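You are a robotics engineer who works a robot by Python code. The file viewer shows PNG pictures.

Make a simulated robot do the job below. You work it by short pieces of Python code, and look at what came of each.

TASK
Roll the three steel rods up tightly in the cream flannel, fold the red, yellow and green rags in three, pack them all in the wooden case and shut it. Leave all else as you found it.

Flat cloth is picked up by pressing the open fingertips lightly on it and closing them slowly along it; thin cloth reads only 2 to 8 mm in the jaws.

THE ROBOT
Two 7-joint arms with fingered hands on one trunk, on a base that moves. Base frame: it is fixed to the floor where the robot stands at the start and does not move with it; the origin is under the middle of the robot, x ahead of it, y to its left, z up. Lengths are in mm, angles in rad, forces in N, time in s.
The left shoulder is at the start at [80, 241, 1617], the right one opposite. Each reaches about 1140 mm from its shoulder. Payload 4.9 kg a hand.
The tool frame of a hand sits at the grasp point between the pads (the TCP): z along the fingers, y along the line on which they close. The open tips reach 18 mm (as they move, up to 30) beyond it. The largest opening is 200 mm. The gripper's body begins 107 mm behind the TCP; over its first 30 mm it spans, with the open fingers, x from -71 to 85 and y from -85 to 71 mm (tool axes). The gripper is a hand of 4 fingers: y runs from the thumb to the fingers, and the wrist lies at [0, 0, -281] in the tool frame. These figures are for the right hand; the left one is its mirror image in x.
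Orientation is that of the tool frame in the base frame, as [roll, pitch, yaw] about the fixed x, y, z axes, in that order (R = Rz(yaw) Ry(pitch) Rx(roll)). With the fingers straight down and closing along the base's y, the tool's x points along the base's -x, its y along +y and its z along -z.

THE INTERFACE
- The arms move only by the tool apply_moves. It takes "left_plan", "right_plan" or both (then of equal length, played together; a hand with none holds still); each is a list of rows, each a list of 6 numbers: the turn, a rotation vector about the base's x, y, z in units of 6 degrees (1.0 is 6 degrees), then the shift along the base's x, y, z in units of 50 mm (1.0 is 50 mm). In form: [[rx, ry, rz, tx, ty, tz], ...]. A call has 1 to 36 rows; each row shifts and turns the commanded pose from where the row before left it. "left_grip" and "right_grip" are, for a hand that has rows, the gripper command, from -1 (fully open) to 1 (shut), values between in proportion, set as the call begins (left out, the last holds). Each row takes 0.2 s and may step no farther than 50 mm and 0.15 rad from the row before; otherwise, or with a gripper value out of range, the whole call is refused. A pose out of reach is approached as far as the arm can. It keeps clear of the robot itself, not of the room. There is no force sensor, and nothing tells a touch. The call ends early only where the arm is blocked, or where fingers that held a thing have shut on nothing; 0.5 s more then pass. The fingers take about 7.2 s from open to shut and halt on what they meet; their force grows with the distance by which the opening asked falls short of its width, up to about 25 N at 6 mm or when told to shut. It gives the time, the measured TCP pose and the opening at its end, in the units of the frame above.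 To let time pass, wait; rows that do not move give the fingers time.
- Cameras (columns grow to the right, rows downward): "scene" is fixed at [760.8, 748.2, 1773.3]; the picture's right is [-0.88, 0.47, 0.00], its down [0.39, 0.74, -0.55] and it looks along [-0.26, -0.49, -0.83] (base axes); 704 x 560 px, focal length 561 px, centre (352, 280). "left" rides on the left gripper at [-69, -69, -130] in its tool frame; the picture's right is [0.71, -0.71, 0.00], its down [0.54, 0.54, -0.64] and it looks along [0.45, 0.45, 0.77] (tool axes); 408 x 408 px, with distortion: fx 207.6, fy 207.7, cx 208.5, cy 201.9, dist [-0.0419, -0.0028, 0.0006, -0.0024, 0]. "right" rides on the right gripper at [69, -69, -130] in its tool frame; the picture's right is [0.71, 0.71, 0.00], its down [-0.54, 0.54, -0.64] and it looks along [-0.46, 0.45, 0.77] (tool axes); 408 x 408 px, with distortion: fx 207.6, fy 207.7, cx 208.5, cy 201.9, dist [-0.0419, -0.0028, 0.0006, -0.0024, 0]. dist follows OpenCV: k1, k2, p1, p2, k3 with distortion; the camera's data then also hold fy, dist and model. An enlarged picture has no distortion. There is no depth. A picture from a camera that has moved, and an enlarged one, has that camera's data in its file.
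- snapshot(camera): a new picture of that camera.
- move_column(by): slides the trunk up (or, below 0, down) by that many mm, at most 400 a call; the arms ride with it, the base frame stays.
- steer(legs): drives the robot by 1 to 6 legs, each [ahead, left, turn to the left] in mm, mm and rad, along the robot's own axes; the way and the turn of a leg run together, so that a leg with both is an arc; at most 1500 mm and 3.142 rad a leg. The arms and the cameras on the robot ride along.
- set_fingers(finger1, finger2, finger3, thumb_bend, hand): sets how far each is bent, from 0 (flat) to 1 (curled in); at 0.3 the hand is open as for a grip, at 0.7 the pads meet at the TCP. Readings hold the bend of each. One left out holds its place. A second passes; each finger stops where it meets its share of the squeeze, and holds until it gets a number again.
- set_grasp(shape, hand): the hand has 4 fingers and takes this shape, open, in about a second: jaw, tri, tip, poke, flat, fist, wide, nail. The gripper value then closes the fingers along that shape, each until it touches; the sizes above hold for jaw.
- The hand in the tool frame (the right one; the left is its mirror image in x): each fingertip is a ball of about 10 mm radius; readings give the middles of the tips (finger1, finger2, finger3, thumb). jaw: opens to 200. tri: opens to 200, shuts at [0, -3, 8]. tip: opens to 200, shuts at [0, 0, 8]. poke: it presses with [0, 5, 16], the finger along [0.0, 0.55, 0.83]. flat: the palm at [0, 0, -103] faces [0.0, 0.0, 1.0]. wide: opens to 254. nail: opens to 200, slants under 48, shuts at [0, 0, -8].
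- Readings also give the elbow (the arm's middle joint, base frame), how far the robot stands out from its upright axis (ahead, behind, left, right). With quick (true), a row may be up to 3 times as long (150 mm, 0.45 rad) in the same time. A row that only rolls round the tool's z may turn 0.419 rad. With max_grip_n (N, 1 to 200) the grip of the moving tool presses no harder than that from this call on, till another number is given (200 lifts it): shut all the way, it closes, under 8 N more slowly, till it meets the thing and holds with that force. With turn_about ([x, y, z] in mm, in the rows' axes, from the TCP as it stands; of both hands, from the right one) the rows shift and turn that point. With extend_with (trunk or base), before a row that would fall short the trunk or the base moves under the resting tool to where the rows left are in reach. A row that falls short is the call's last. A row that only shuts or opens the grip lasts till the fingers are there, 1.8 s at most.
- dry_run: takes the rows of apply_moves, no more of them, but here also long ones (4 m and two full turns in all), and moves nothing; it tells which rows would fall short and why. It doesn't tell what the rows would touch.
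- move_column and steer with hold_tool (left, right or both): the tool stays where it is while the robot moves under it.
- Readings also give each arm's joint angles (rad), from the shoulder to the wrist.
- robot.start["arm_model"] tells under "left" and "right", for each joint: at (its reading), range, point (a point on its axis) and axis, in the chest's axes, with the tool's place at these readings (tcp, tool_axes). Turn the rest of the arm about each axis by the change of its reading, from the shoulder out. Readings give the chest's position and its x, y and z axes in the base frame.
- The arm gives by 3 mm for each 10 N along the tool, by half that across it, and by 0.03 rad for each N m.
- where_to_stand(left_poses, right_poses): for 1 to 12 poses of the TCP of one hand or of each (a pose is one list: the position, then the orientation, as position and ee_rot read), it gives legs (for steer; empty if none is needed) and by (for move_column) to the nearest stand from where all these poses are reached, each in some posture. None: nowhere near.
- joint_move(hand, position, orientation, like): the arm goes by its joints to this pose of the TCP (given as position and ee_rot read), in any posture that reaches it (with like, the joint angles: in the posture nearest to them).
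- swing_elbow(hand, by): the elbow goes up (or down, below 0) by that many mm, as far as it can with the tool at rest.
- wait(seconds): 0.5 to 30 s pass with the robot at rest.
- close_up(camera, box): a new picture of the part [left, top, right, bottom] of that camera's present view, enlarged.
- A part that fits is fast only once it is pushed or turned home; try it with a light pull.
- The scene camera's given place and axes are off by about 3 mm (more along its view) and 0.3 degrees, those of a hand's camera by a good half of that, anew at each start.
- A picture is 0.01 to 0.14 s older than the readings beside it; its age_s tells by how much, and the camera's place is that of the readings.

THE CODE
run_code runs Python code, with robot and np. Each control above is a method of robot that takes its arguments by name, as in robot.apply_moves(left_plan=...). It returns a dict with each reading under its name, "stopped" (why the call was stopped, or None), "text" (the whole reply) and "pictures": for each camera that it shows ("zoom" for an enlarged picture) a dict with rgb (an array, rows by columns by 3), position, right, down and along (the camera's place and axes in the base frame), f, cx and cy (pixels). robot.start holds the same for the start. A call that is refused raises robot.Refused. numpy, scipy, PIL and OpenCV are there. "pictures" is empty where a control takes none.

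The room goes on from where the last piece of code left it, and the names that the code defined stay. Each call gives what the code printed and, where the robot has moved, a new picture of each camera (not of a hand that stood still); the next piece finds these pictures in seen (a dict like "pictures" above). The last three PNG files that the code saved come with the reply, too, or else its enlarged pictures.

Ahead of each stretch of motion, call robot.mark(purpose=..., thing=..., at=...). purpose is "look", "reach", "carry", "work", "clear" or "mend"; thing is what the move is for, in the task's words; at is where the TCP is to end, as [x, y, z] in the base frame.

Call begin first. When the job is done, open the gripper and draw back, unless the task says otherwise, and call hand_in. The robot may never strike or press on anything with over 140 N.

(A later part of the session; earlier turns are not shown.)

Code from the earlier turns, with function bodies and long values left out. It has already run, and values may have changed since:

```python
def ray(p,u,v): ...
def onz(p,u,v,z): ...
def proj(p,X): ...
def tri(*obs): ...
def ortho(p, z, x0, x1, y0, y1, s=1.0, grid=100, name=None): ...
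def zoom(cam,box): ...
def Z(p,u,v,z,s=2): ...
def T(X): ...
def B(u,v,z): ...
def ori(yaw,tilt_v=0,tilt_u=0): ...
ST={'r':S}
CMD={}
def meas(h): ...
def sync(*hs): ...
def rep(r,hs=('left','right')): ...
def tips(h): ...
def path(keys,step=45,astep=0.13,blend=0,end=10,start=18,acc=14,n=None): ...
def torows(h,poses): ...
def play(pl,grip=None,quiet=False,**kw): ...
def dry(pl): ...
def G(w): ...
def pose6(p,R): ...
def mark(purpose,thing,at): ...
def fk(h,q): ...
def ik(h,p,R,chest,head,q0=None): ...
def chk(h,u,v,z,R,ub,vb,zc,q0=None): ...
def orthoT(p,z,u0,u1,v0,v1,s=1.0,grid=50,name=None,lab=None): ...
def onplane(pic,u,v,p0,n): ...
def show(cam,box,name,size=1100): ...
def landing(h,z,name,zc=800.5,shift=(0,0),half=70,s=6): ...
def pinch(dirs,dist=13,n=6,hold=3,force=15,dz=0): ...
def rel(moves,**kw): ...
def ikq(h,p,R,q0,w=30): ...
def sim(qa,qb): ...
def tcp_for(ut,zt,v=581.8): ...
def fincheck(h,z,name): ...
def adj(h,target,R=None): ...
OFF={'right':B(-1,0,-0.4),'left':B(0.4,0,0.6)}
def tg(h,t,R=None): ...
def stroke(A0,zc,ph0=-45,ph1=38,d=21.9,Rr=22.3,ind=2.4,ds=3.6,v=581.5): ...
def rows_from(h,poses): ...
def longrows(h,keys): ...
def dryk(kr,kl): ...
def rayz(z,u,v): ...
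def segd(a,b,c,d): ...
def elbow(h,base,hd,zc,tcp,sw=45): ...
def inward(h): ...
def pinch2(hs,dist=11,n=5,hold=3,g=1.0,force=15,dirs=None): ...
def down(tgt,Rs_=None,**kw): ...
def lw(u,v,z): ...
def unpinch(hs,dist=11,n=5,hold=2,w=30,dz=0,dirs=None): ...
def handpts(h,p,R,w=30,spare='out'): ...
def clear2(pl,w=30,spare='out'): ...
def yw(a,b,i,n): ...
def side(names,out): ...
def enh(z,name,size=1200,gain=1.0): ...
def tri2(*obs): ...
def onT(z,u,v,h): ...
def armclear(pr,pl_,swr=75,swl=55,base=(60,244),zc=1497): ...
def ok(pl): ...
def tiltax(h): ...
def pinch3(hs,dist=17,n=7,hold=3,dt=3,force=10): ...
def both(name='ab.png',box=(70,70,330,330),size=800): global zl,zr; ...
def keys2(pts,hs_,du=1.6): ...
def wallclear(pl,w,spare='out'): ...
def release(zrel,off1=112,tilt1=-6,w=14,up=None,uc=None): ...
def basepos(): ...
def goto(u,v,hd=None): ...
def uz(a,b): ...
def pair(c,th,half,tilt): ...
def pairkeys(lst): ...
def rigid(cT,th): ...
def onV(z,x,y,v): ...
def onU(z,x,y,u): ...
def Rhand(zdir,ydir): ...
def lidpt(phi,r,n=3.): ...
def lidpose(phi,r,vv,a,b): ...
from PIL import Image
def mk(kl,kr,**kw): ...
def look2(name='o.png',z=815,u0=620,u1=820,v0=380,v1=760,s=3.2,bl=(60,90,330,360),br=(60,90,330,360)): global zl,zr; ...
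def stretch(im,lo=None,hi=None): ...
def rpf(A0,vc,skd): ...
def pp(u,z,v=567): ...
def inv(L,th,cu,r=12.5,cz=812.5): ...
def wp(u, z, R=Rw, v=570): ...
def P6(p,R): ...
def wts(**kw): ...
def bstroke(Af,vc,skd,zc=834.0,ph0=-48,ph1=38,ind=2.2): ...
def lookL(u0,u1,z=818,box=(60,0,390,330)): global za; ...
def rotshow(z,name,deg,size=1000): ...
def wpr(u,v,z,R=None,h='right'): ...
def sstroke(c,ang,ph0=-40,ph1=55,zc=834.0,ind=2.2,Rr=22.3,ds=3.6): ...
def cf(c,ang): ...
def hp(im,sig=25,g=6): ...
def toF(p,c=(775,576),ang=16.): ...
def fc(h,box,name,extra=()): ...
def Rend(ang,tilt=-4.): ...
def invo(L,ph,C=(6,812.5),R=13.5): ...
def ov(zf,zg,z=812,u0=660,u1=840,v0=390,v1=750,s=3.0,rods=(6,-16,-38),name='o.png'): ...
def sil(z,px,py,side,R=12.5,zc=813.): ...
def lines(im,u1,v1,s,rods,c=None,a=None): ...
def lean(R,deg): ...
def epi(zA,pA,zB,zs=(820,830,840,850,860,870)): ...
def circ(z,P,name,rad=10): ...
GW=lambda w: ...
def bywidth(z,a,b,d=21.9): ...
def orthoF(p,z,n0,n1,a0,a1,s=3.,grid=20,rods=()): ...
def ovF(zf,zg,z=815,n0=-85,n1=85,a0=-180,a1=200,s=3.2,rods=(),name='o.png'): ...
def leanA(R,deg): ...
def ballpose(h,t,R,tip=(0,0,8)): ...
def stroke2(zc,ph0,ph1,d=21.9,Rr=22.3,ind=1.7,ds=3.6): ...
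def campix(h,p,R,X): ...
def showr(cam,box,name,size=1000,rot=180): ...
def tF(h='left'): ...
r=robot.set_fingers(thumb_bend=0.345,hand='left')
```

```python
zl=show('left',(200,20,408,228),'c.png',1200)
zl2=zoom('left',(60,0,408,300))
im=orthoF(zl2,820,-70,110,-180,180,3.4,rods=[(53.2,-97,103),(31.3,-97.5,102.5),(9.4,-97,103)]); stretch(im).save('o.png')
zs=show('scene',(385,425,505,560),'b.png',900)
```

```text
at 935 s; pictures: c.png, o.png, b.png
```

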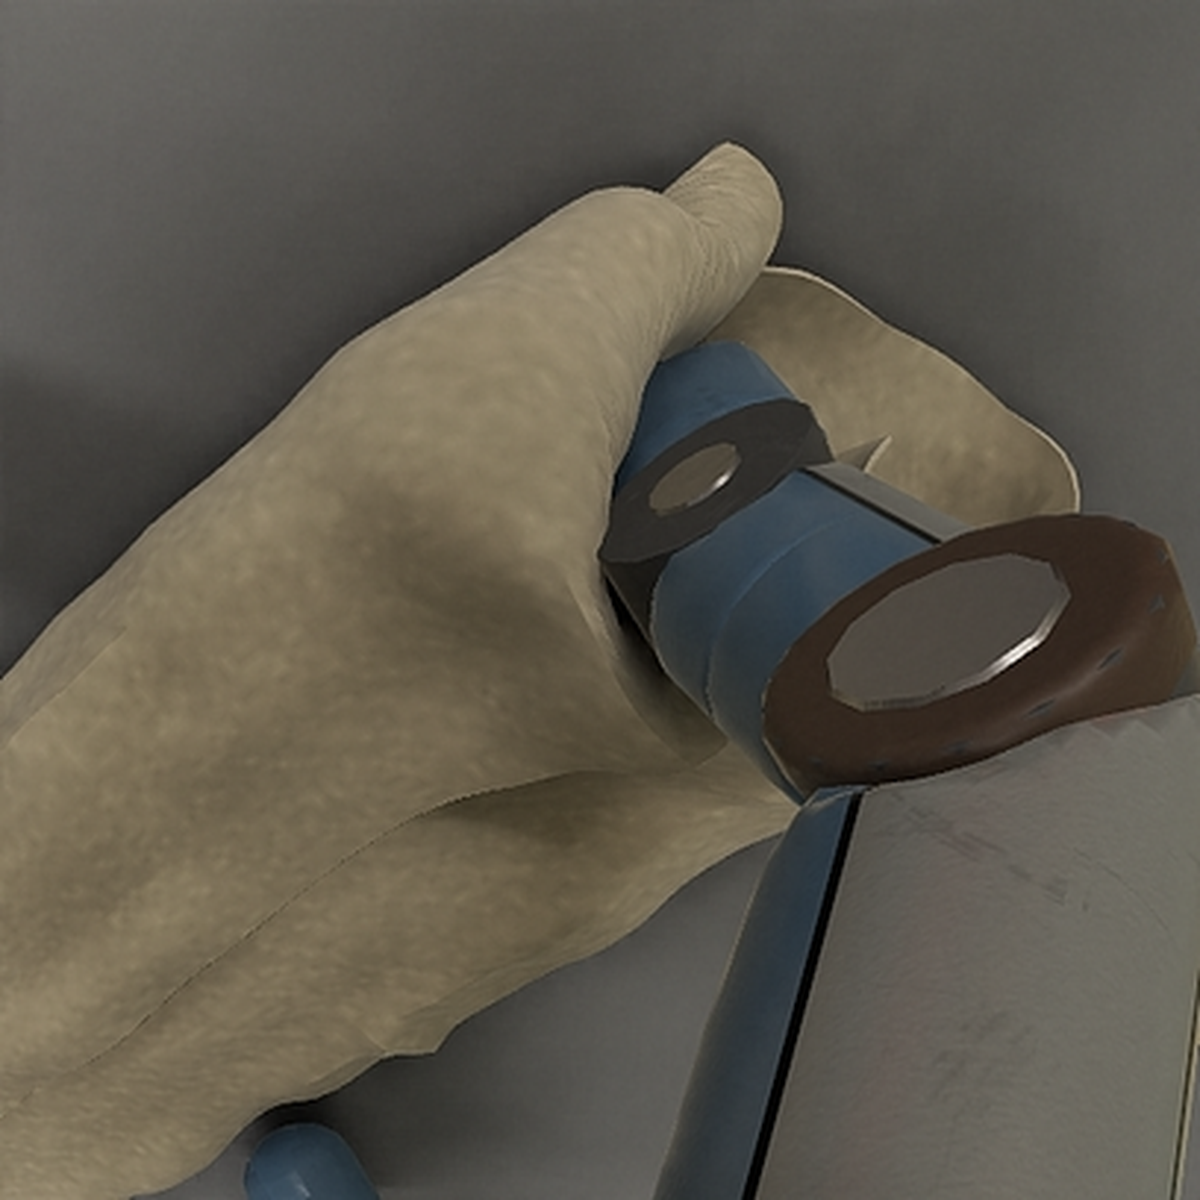

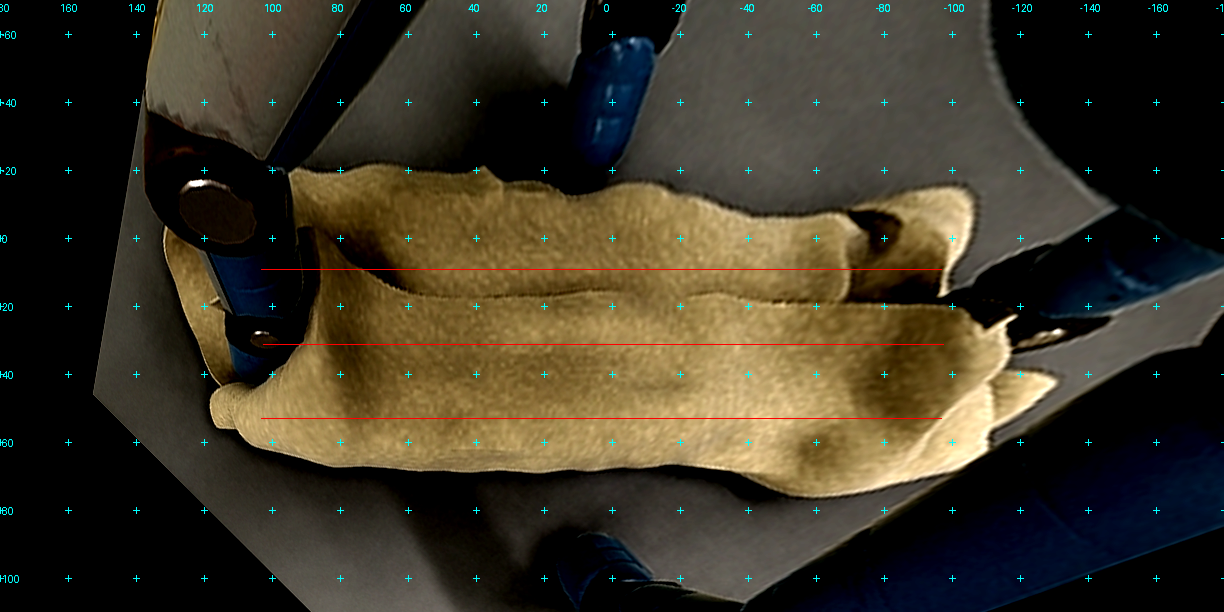

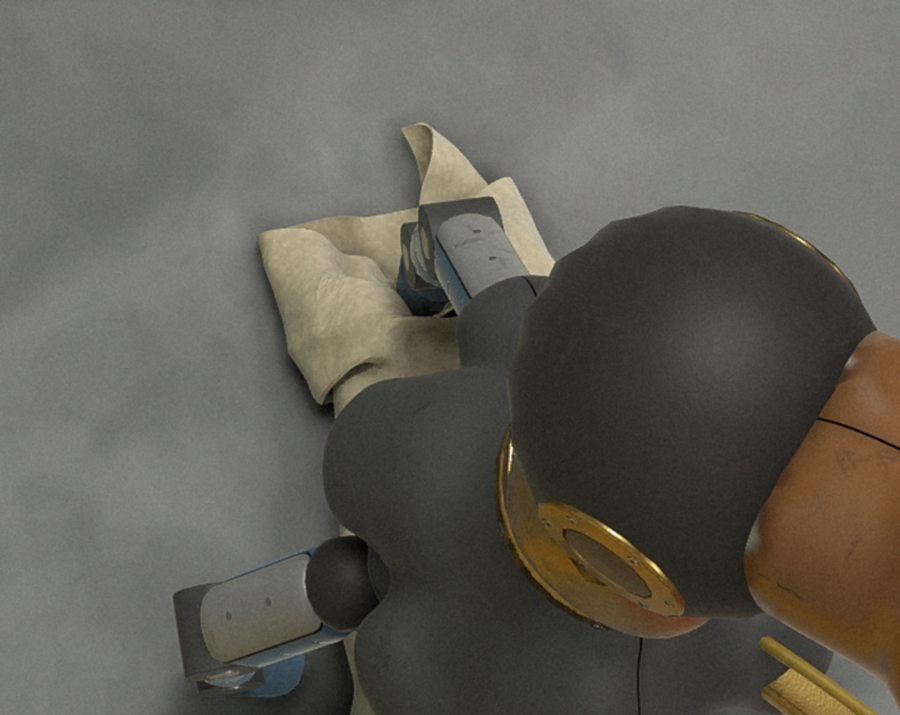

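```python
mark('mend','the flannel roll: bring the rods side by side again',CMD['left'][0]+OFF['left'])
r=robot.set_fingers(finger2=0.27,thumb_bend=0.21,hand='left'); ST['r']=r; print(r['t'],r['left_bend'],r['left_fingertips'],r['left_grip_width']); print(tF())
zl=show('left',(60,0,408,300),'c.png',1200)
im=orthoF(zl,820,-70,110,-180,180,3.4,rods=[(53.2,-97,103)]); stretch(im).save('o.png')
zr=showr('right',(185,130,285,230),'a.png',rot=195)
```

```text
936.1 [0.47, 0.29, 0.47, 0.2] [[-67.1, 0.0, 8.2], [-0.4, 112.4, 6.4], [68.0, -0.5, 8.2], [-0.1, -129.0, -0.9]] 130.2
[[98.2, 1.8, 811.8], [31.3, -110.5, 813.3], [-36.9, 2.6, 811.6], [31.4, 130.9, 821.0]]
at 936 s; pictures: scene, left, c.png, o.png, a.png
```

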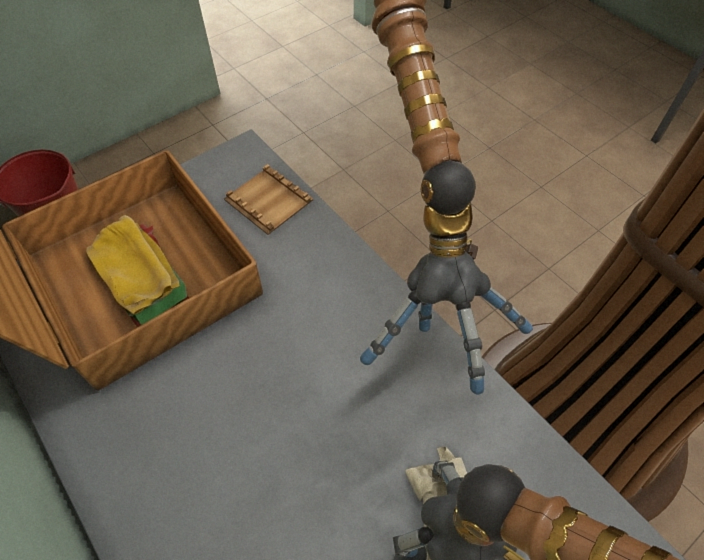

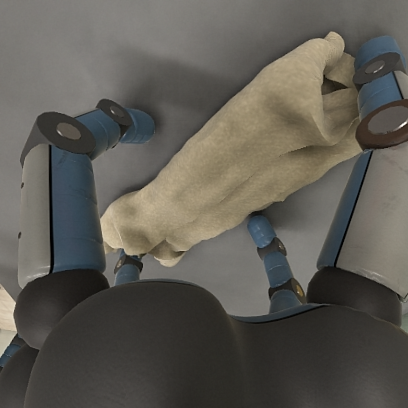

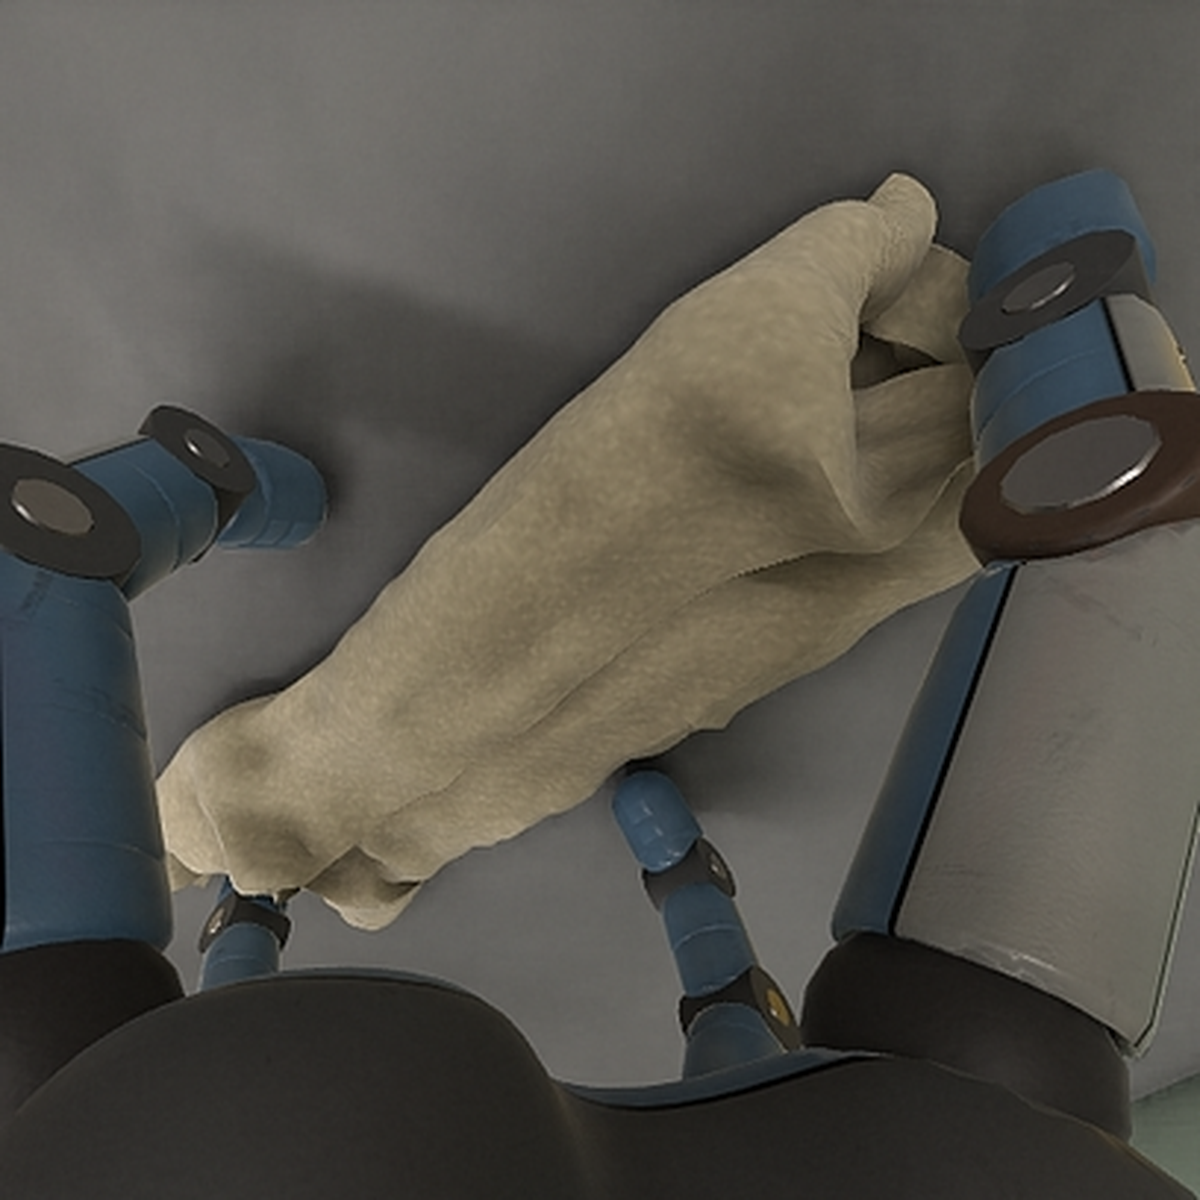

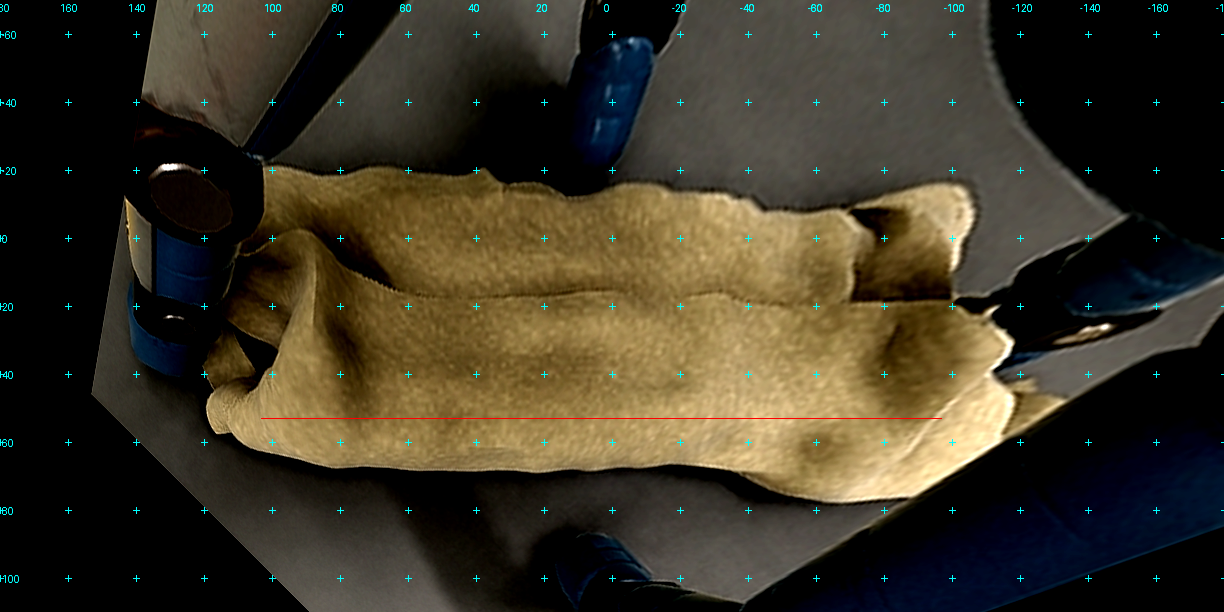

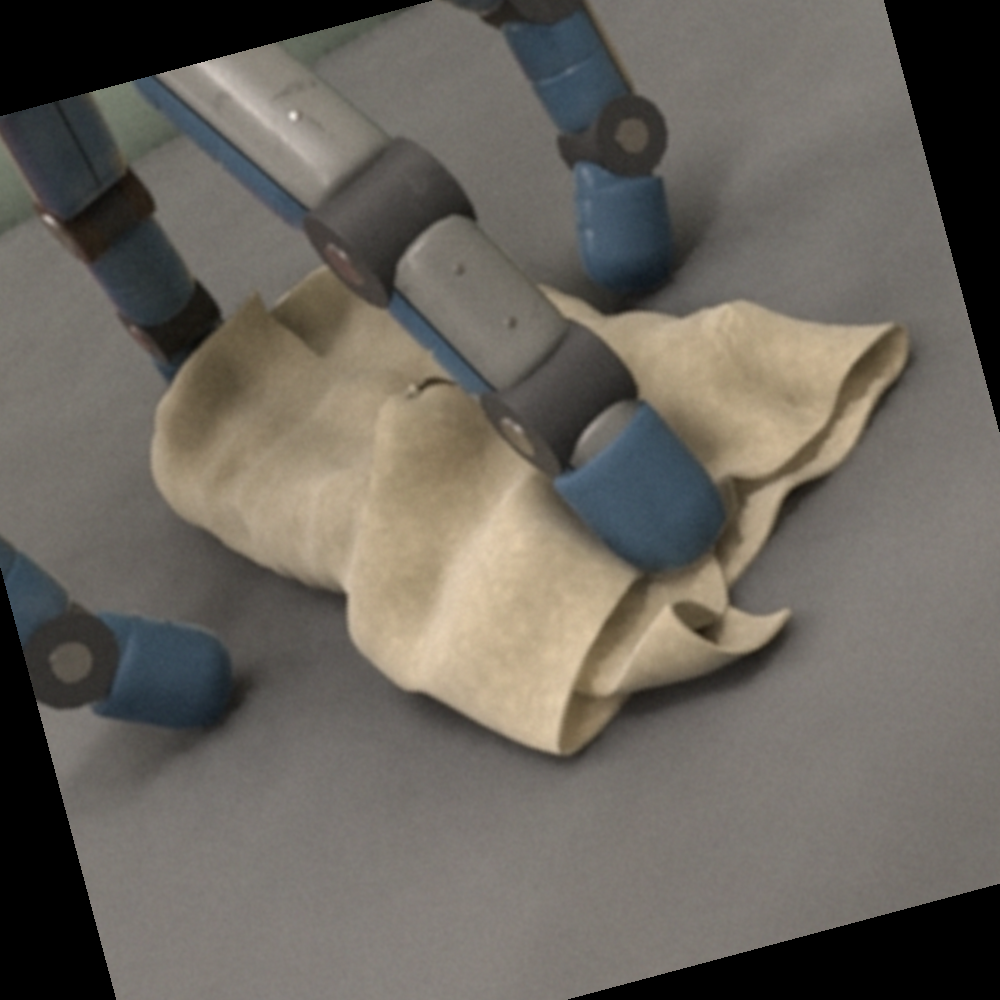

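```python
z1=show('left',(270,50,370,180),'a.png',1200)
stretch(Image.open('a.png')).save('a.png')
im=orthoF(z1,822,-30,75,60,140,10,grid=10); stretch(im).save('o.png')
```

```text
at 936 s; pictures: a.png, o.png
```

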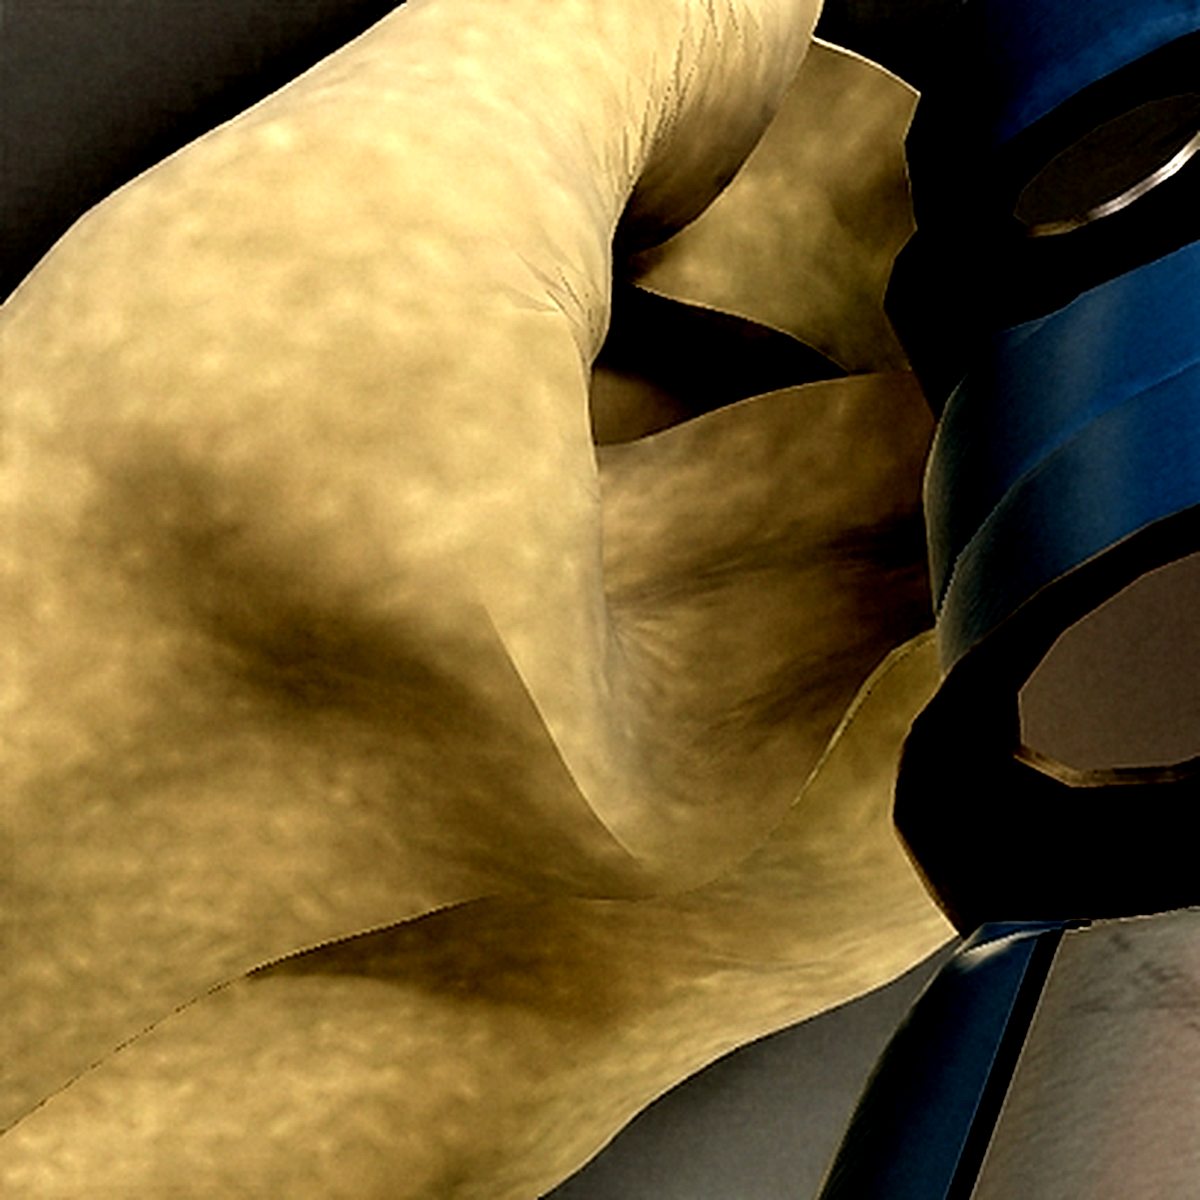

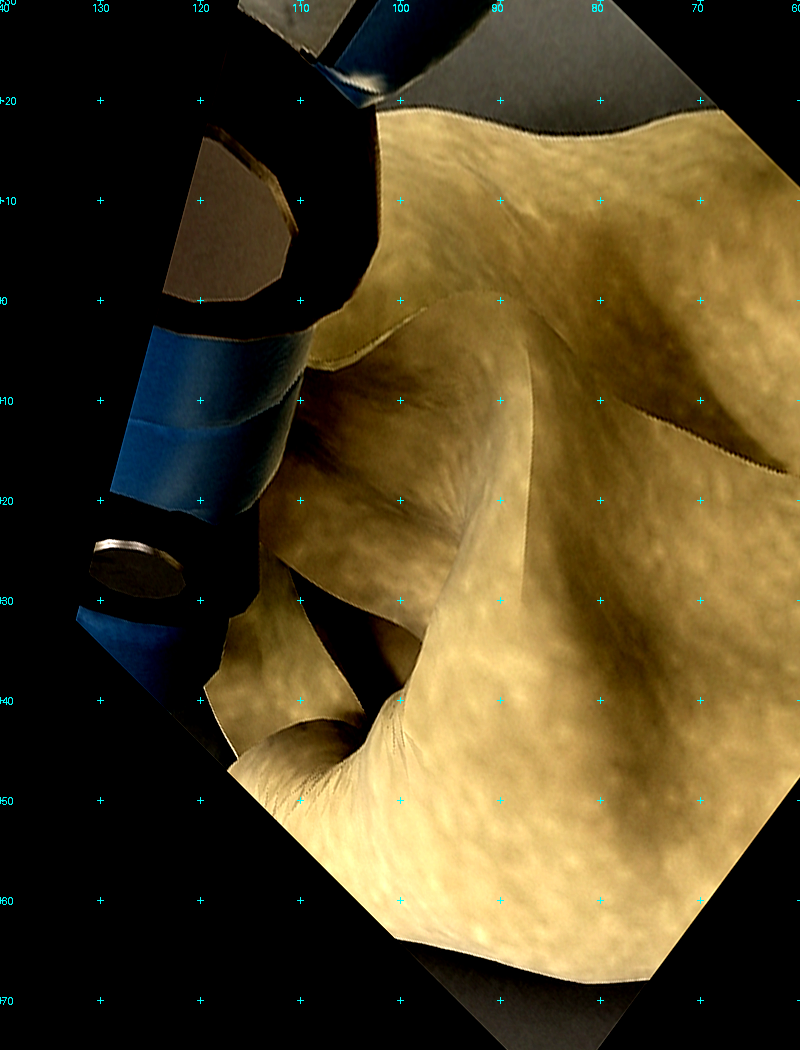

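```python
r=robot.set_fingers(finger1=0.548,finger3=0.548,hand='left'); ST['r']=r; print(r['t'],r['left_bend'],r['left_fingertips'],r['left_grip_width']); print(tF())
zl=show('left',(60,0,408,300),'c.png',1200)
im=orthoF(zl,820,-70,110,-180,180,3.4,rods=[(53.2,-97,103)]); stretch(im).save('o.png')
zr=showr('right',(185,130,285,230),'a.png',rot=195)
```

```text
937.6 [0.54, 0.27, 0.55, 0.22] [[-49.2, 0.6, 8.1], [0.1, 113.8, 6.0], [48.4, -0.5, 7.9], [0.1, -130.3, -0.4]] 123.8
[[80.1, 1.3, 811.9], [30.8, -111.9, 813.9], [-17.5, 2.4, 811.9], [30.7, 132.2, 820.4]]
at 938 s; pictures: scene, left, c.png, o.png, a.png
```

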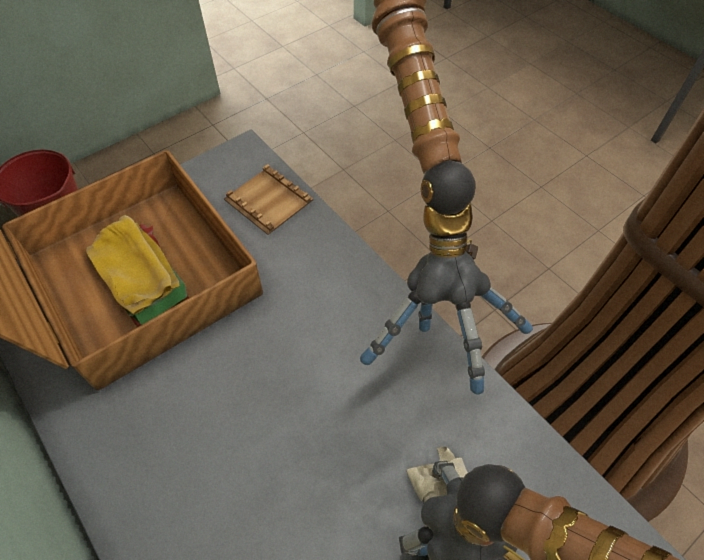

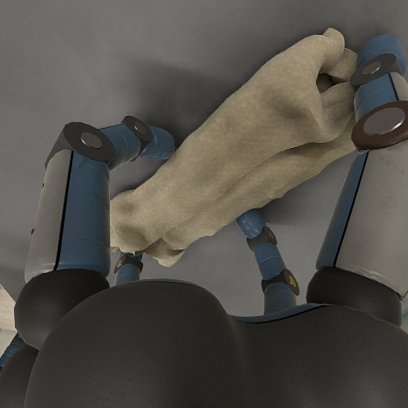

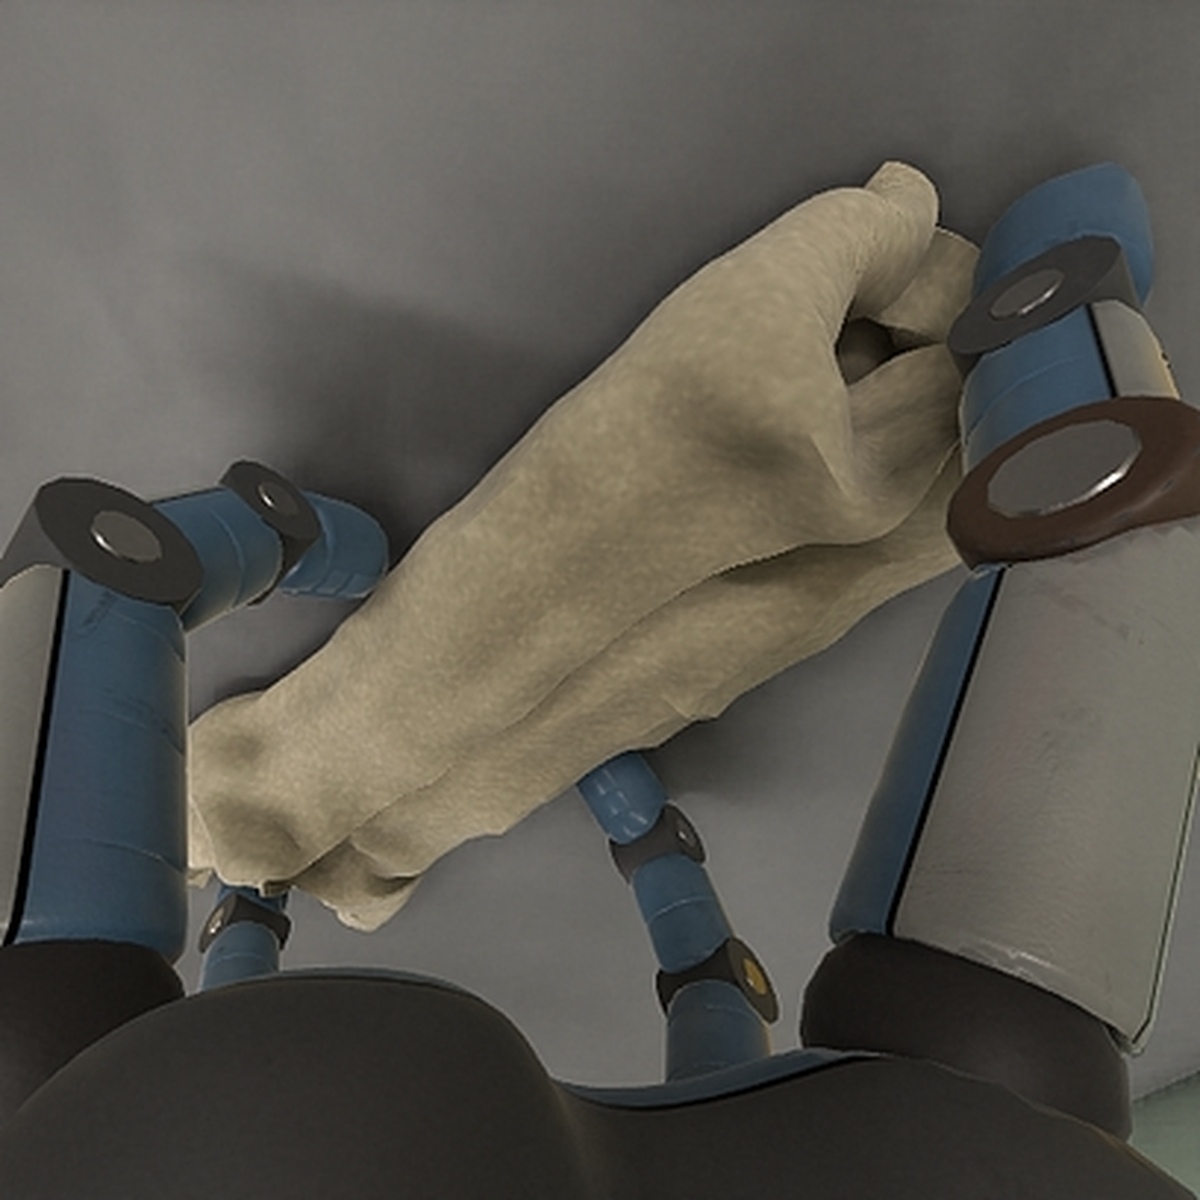

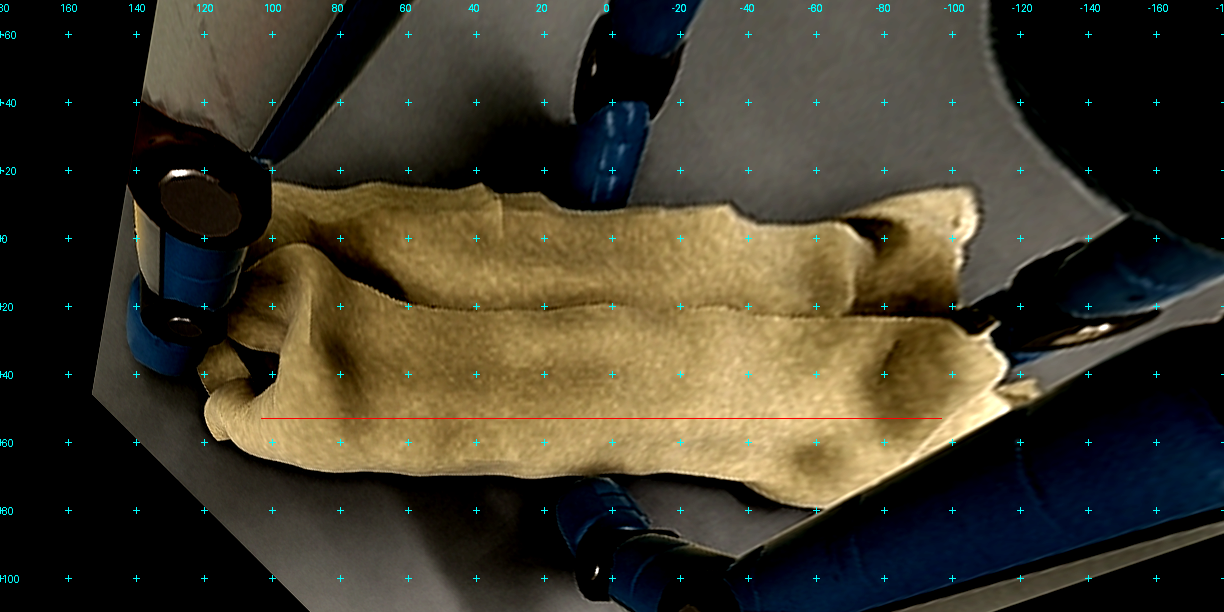

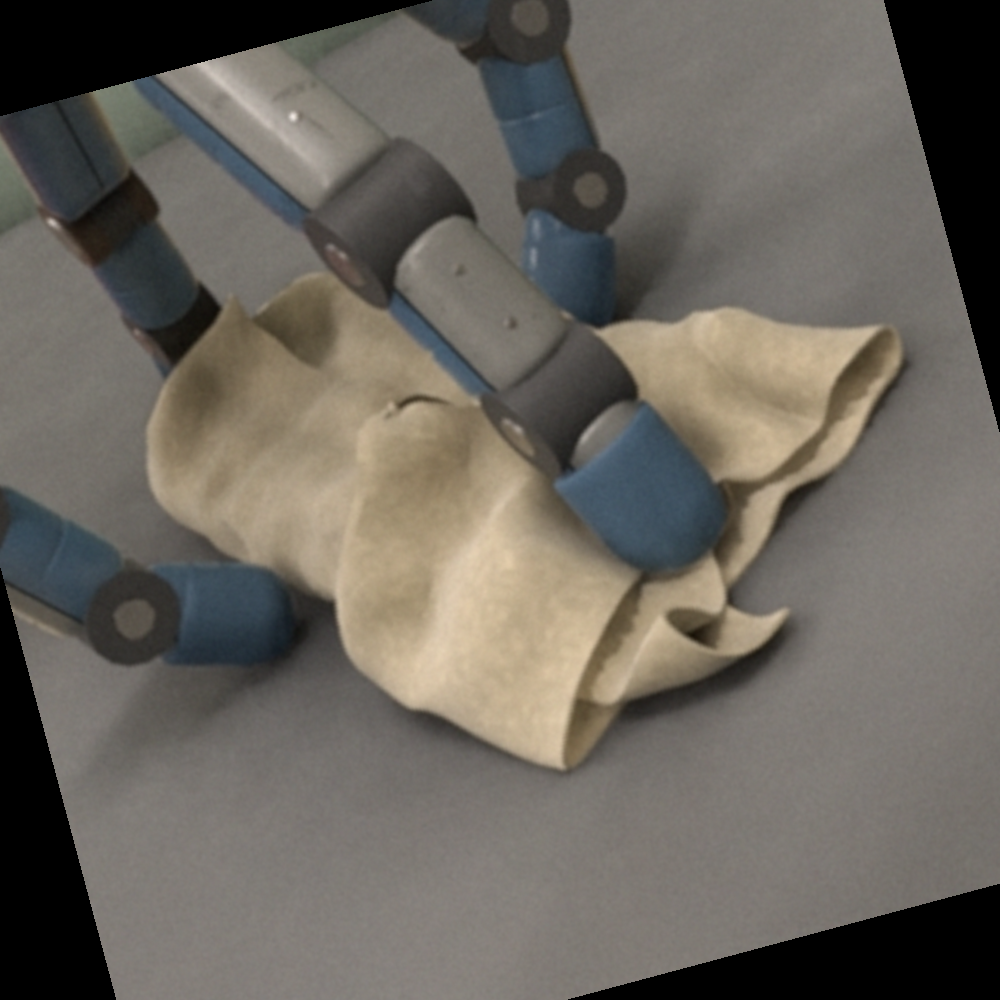

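```python
r=robot.set_fingers(finger1=0.566,finger3=0.56,hand='left'); ST['r']=r; print(r['t'],r['left_bend'],r['left_fingertips'],r['left_grip_width']); print(tF())
zl=show('left',(60,0,408,300),'c.png',1200)
im=orthoF(zl,820,-70,110,-180,180,3.4,rods=[(53.2,-97,103)]); stretch(im).save('o.png')
zr=showr('right',(185,130,285,230),'a.png',rot=195)
```

```text
939.0 [0.56, 0.27, 0.56, 0.24] [[-45.4, -0.3, 8.1], [0.1, 113.8, 6.0], [43.6, -0.4, 8.5], [0.1, -131.6, -1.0]] 123.3
[[76.7, 2.2, 811.8], [31.2, -111.9, 813.8], [-12.3, 2.3, 811.2], [31.1, 133.5, 820.9]]
at 939 s; pictures: scene, c.png, o.png, a.png
```

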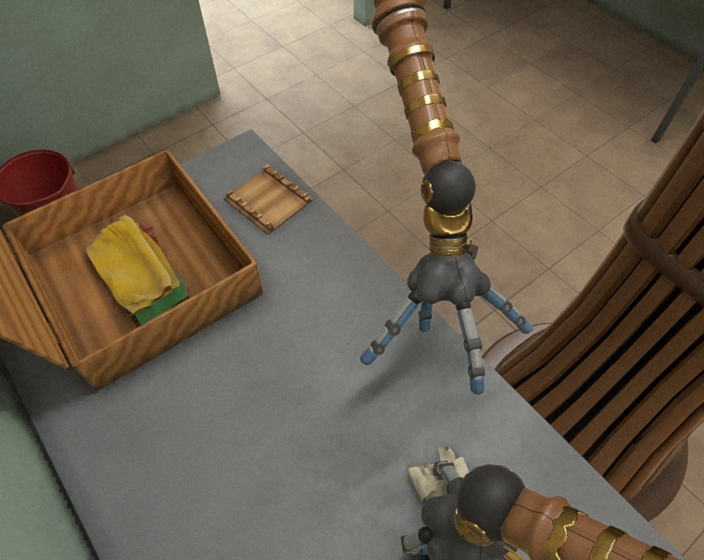

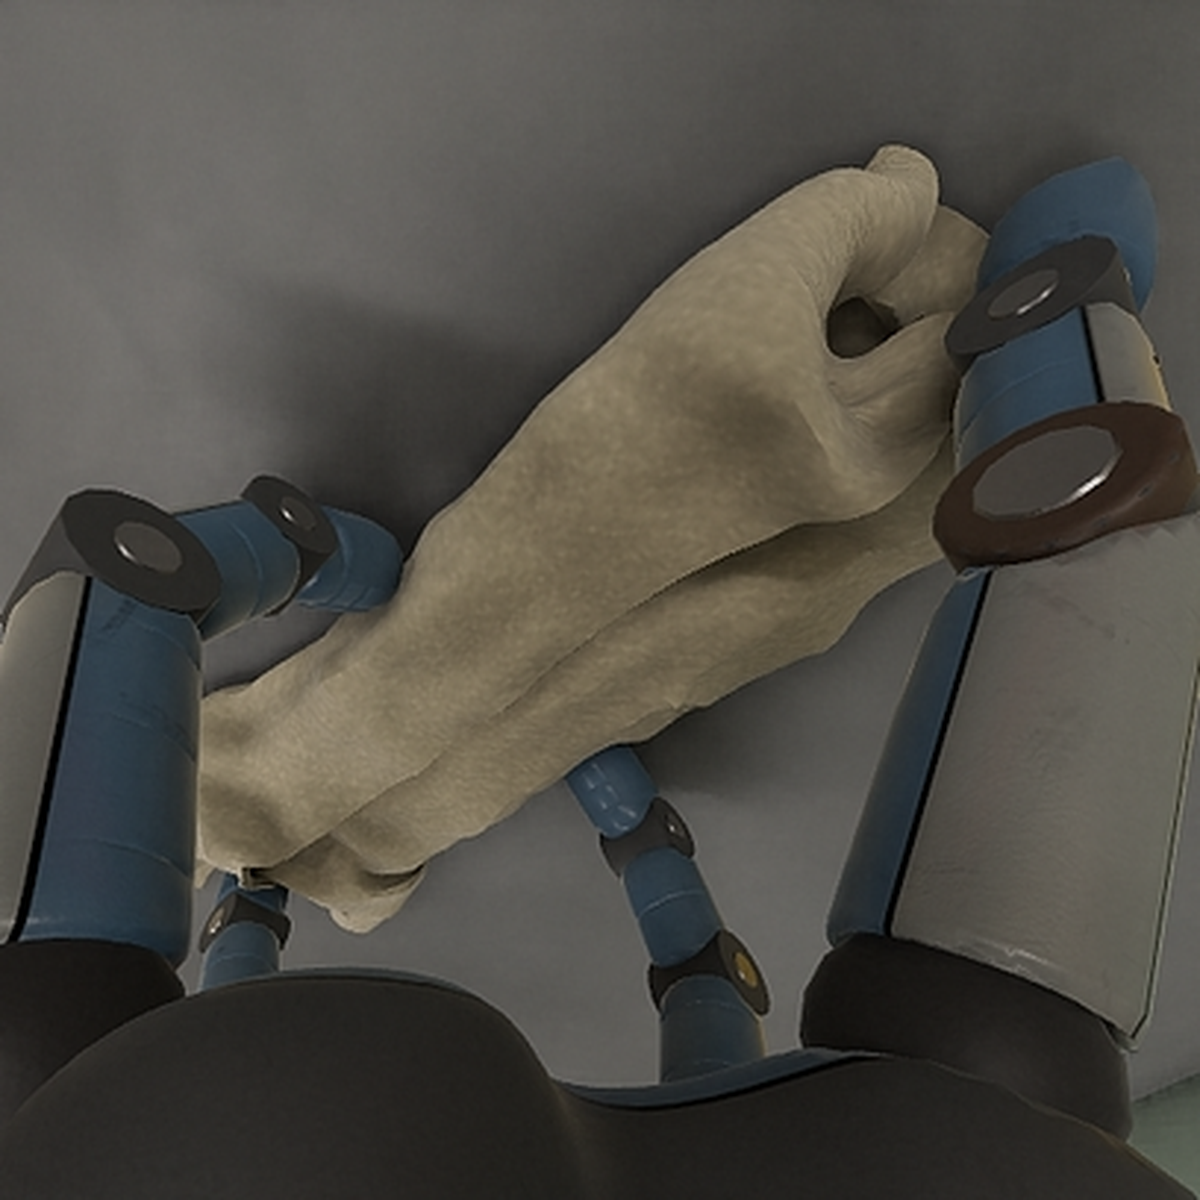

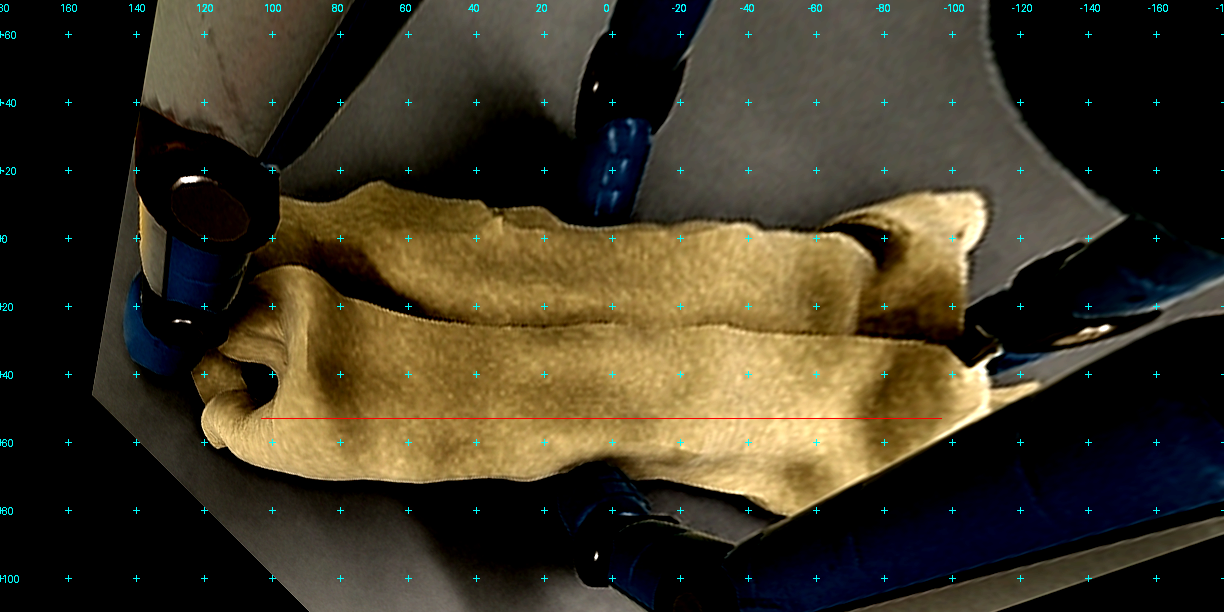

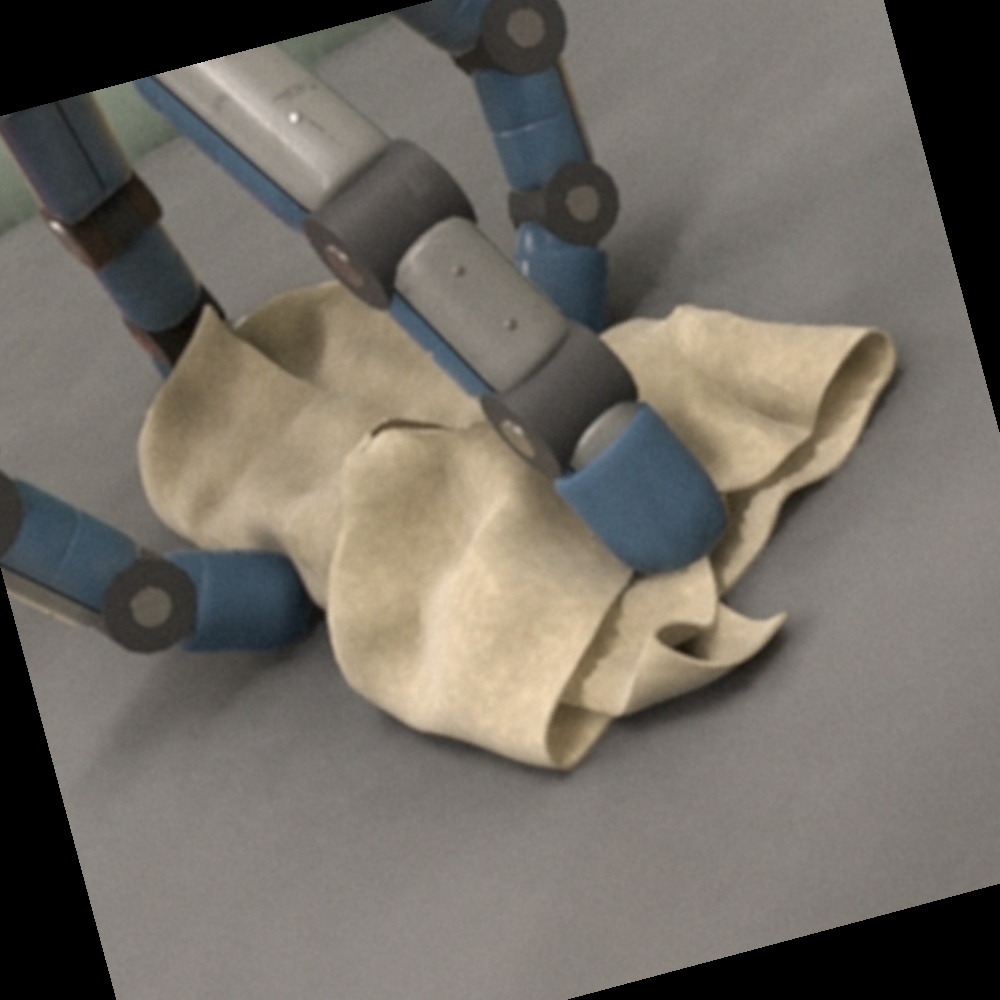

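```python
mark('reach','the flannel roll with the steel rods',CMD['left'][0]+OFF['left'])
RL2=ori(-213.1)
r=play(path({'left':[(CMD['left'][0],RL2)]},n=2),quiet=True); print(tF())
r=robot.set_fingers(finger2=0.38,thumb_bend=0.325,hand='left'); ST['r']=r; print(r['t'],r['left_bend'],r['left_fingertips'],r['left_grip_width']); print(tF())
zl=show('left',(60,0,408,300),'c.png',1200)
im=orthoF(zl,820,-70,110,-180,180,3.4,rods=[]); stretch(im).save('o.png')
zr=showr('right',(185,130,285,230),'a.png',rot=195)
```

```text
[[75.9, 3.6, 812.0], [34.7, -112.1, 814.2], [-13.1, 0.4, 811.8], [25.6, 131.4, 821.6]]
940.9 [0.56, 0.31, 0.56, 0.32] [[-45.4, -0.3, 8.1], [-0.2, 108.5, 6.0], [43.6, -0.4, 8.5], [0.4, -114.7, 6.2]] 107.8
[[75.9, 3.4, 812.2], [34.8, -107.0, 814.1], [-13.1, 0.2, 812.2], [25.8, 116.0, 814.7]]
at 941 s; pictures: scene, left, c.png, o.png, a.png
```

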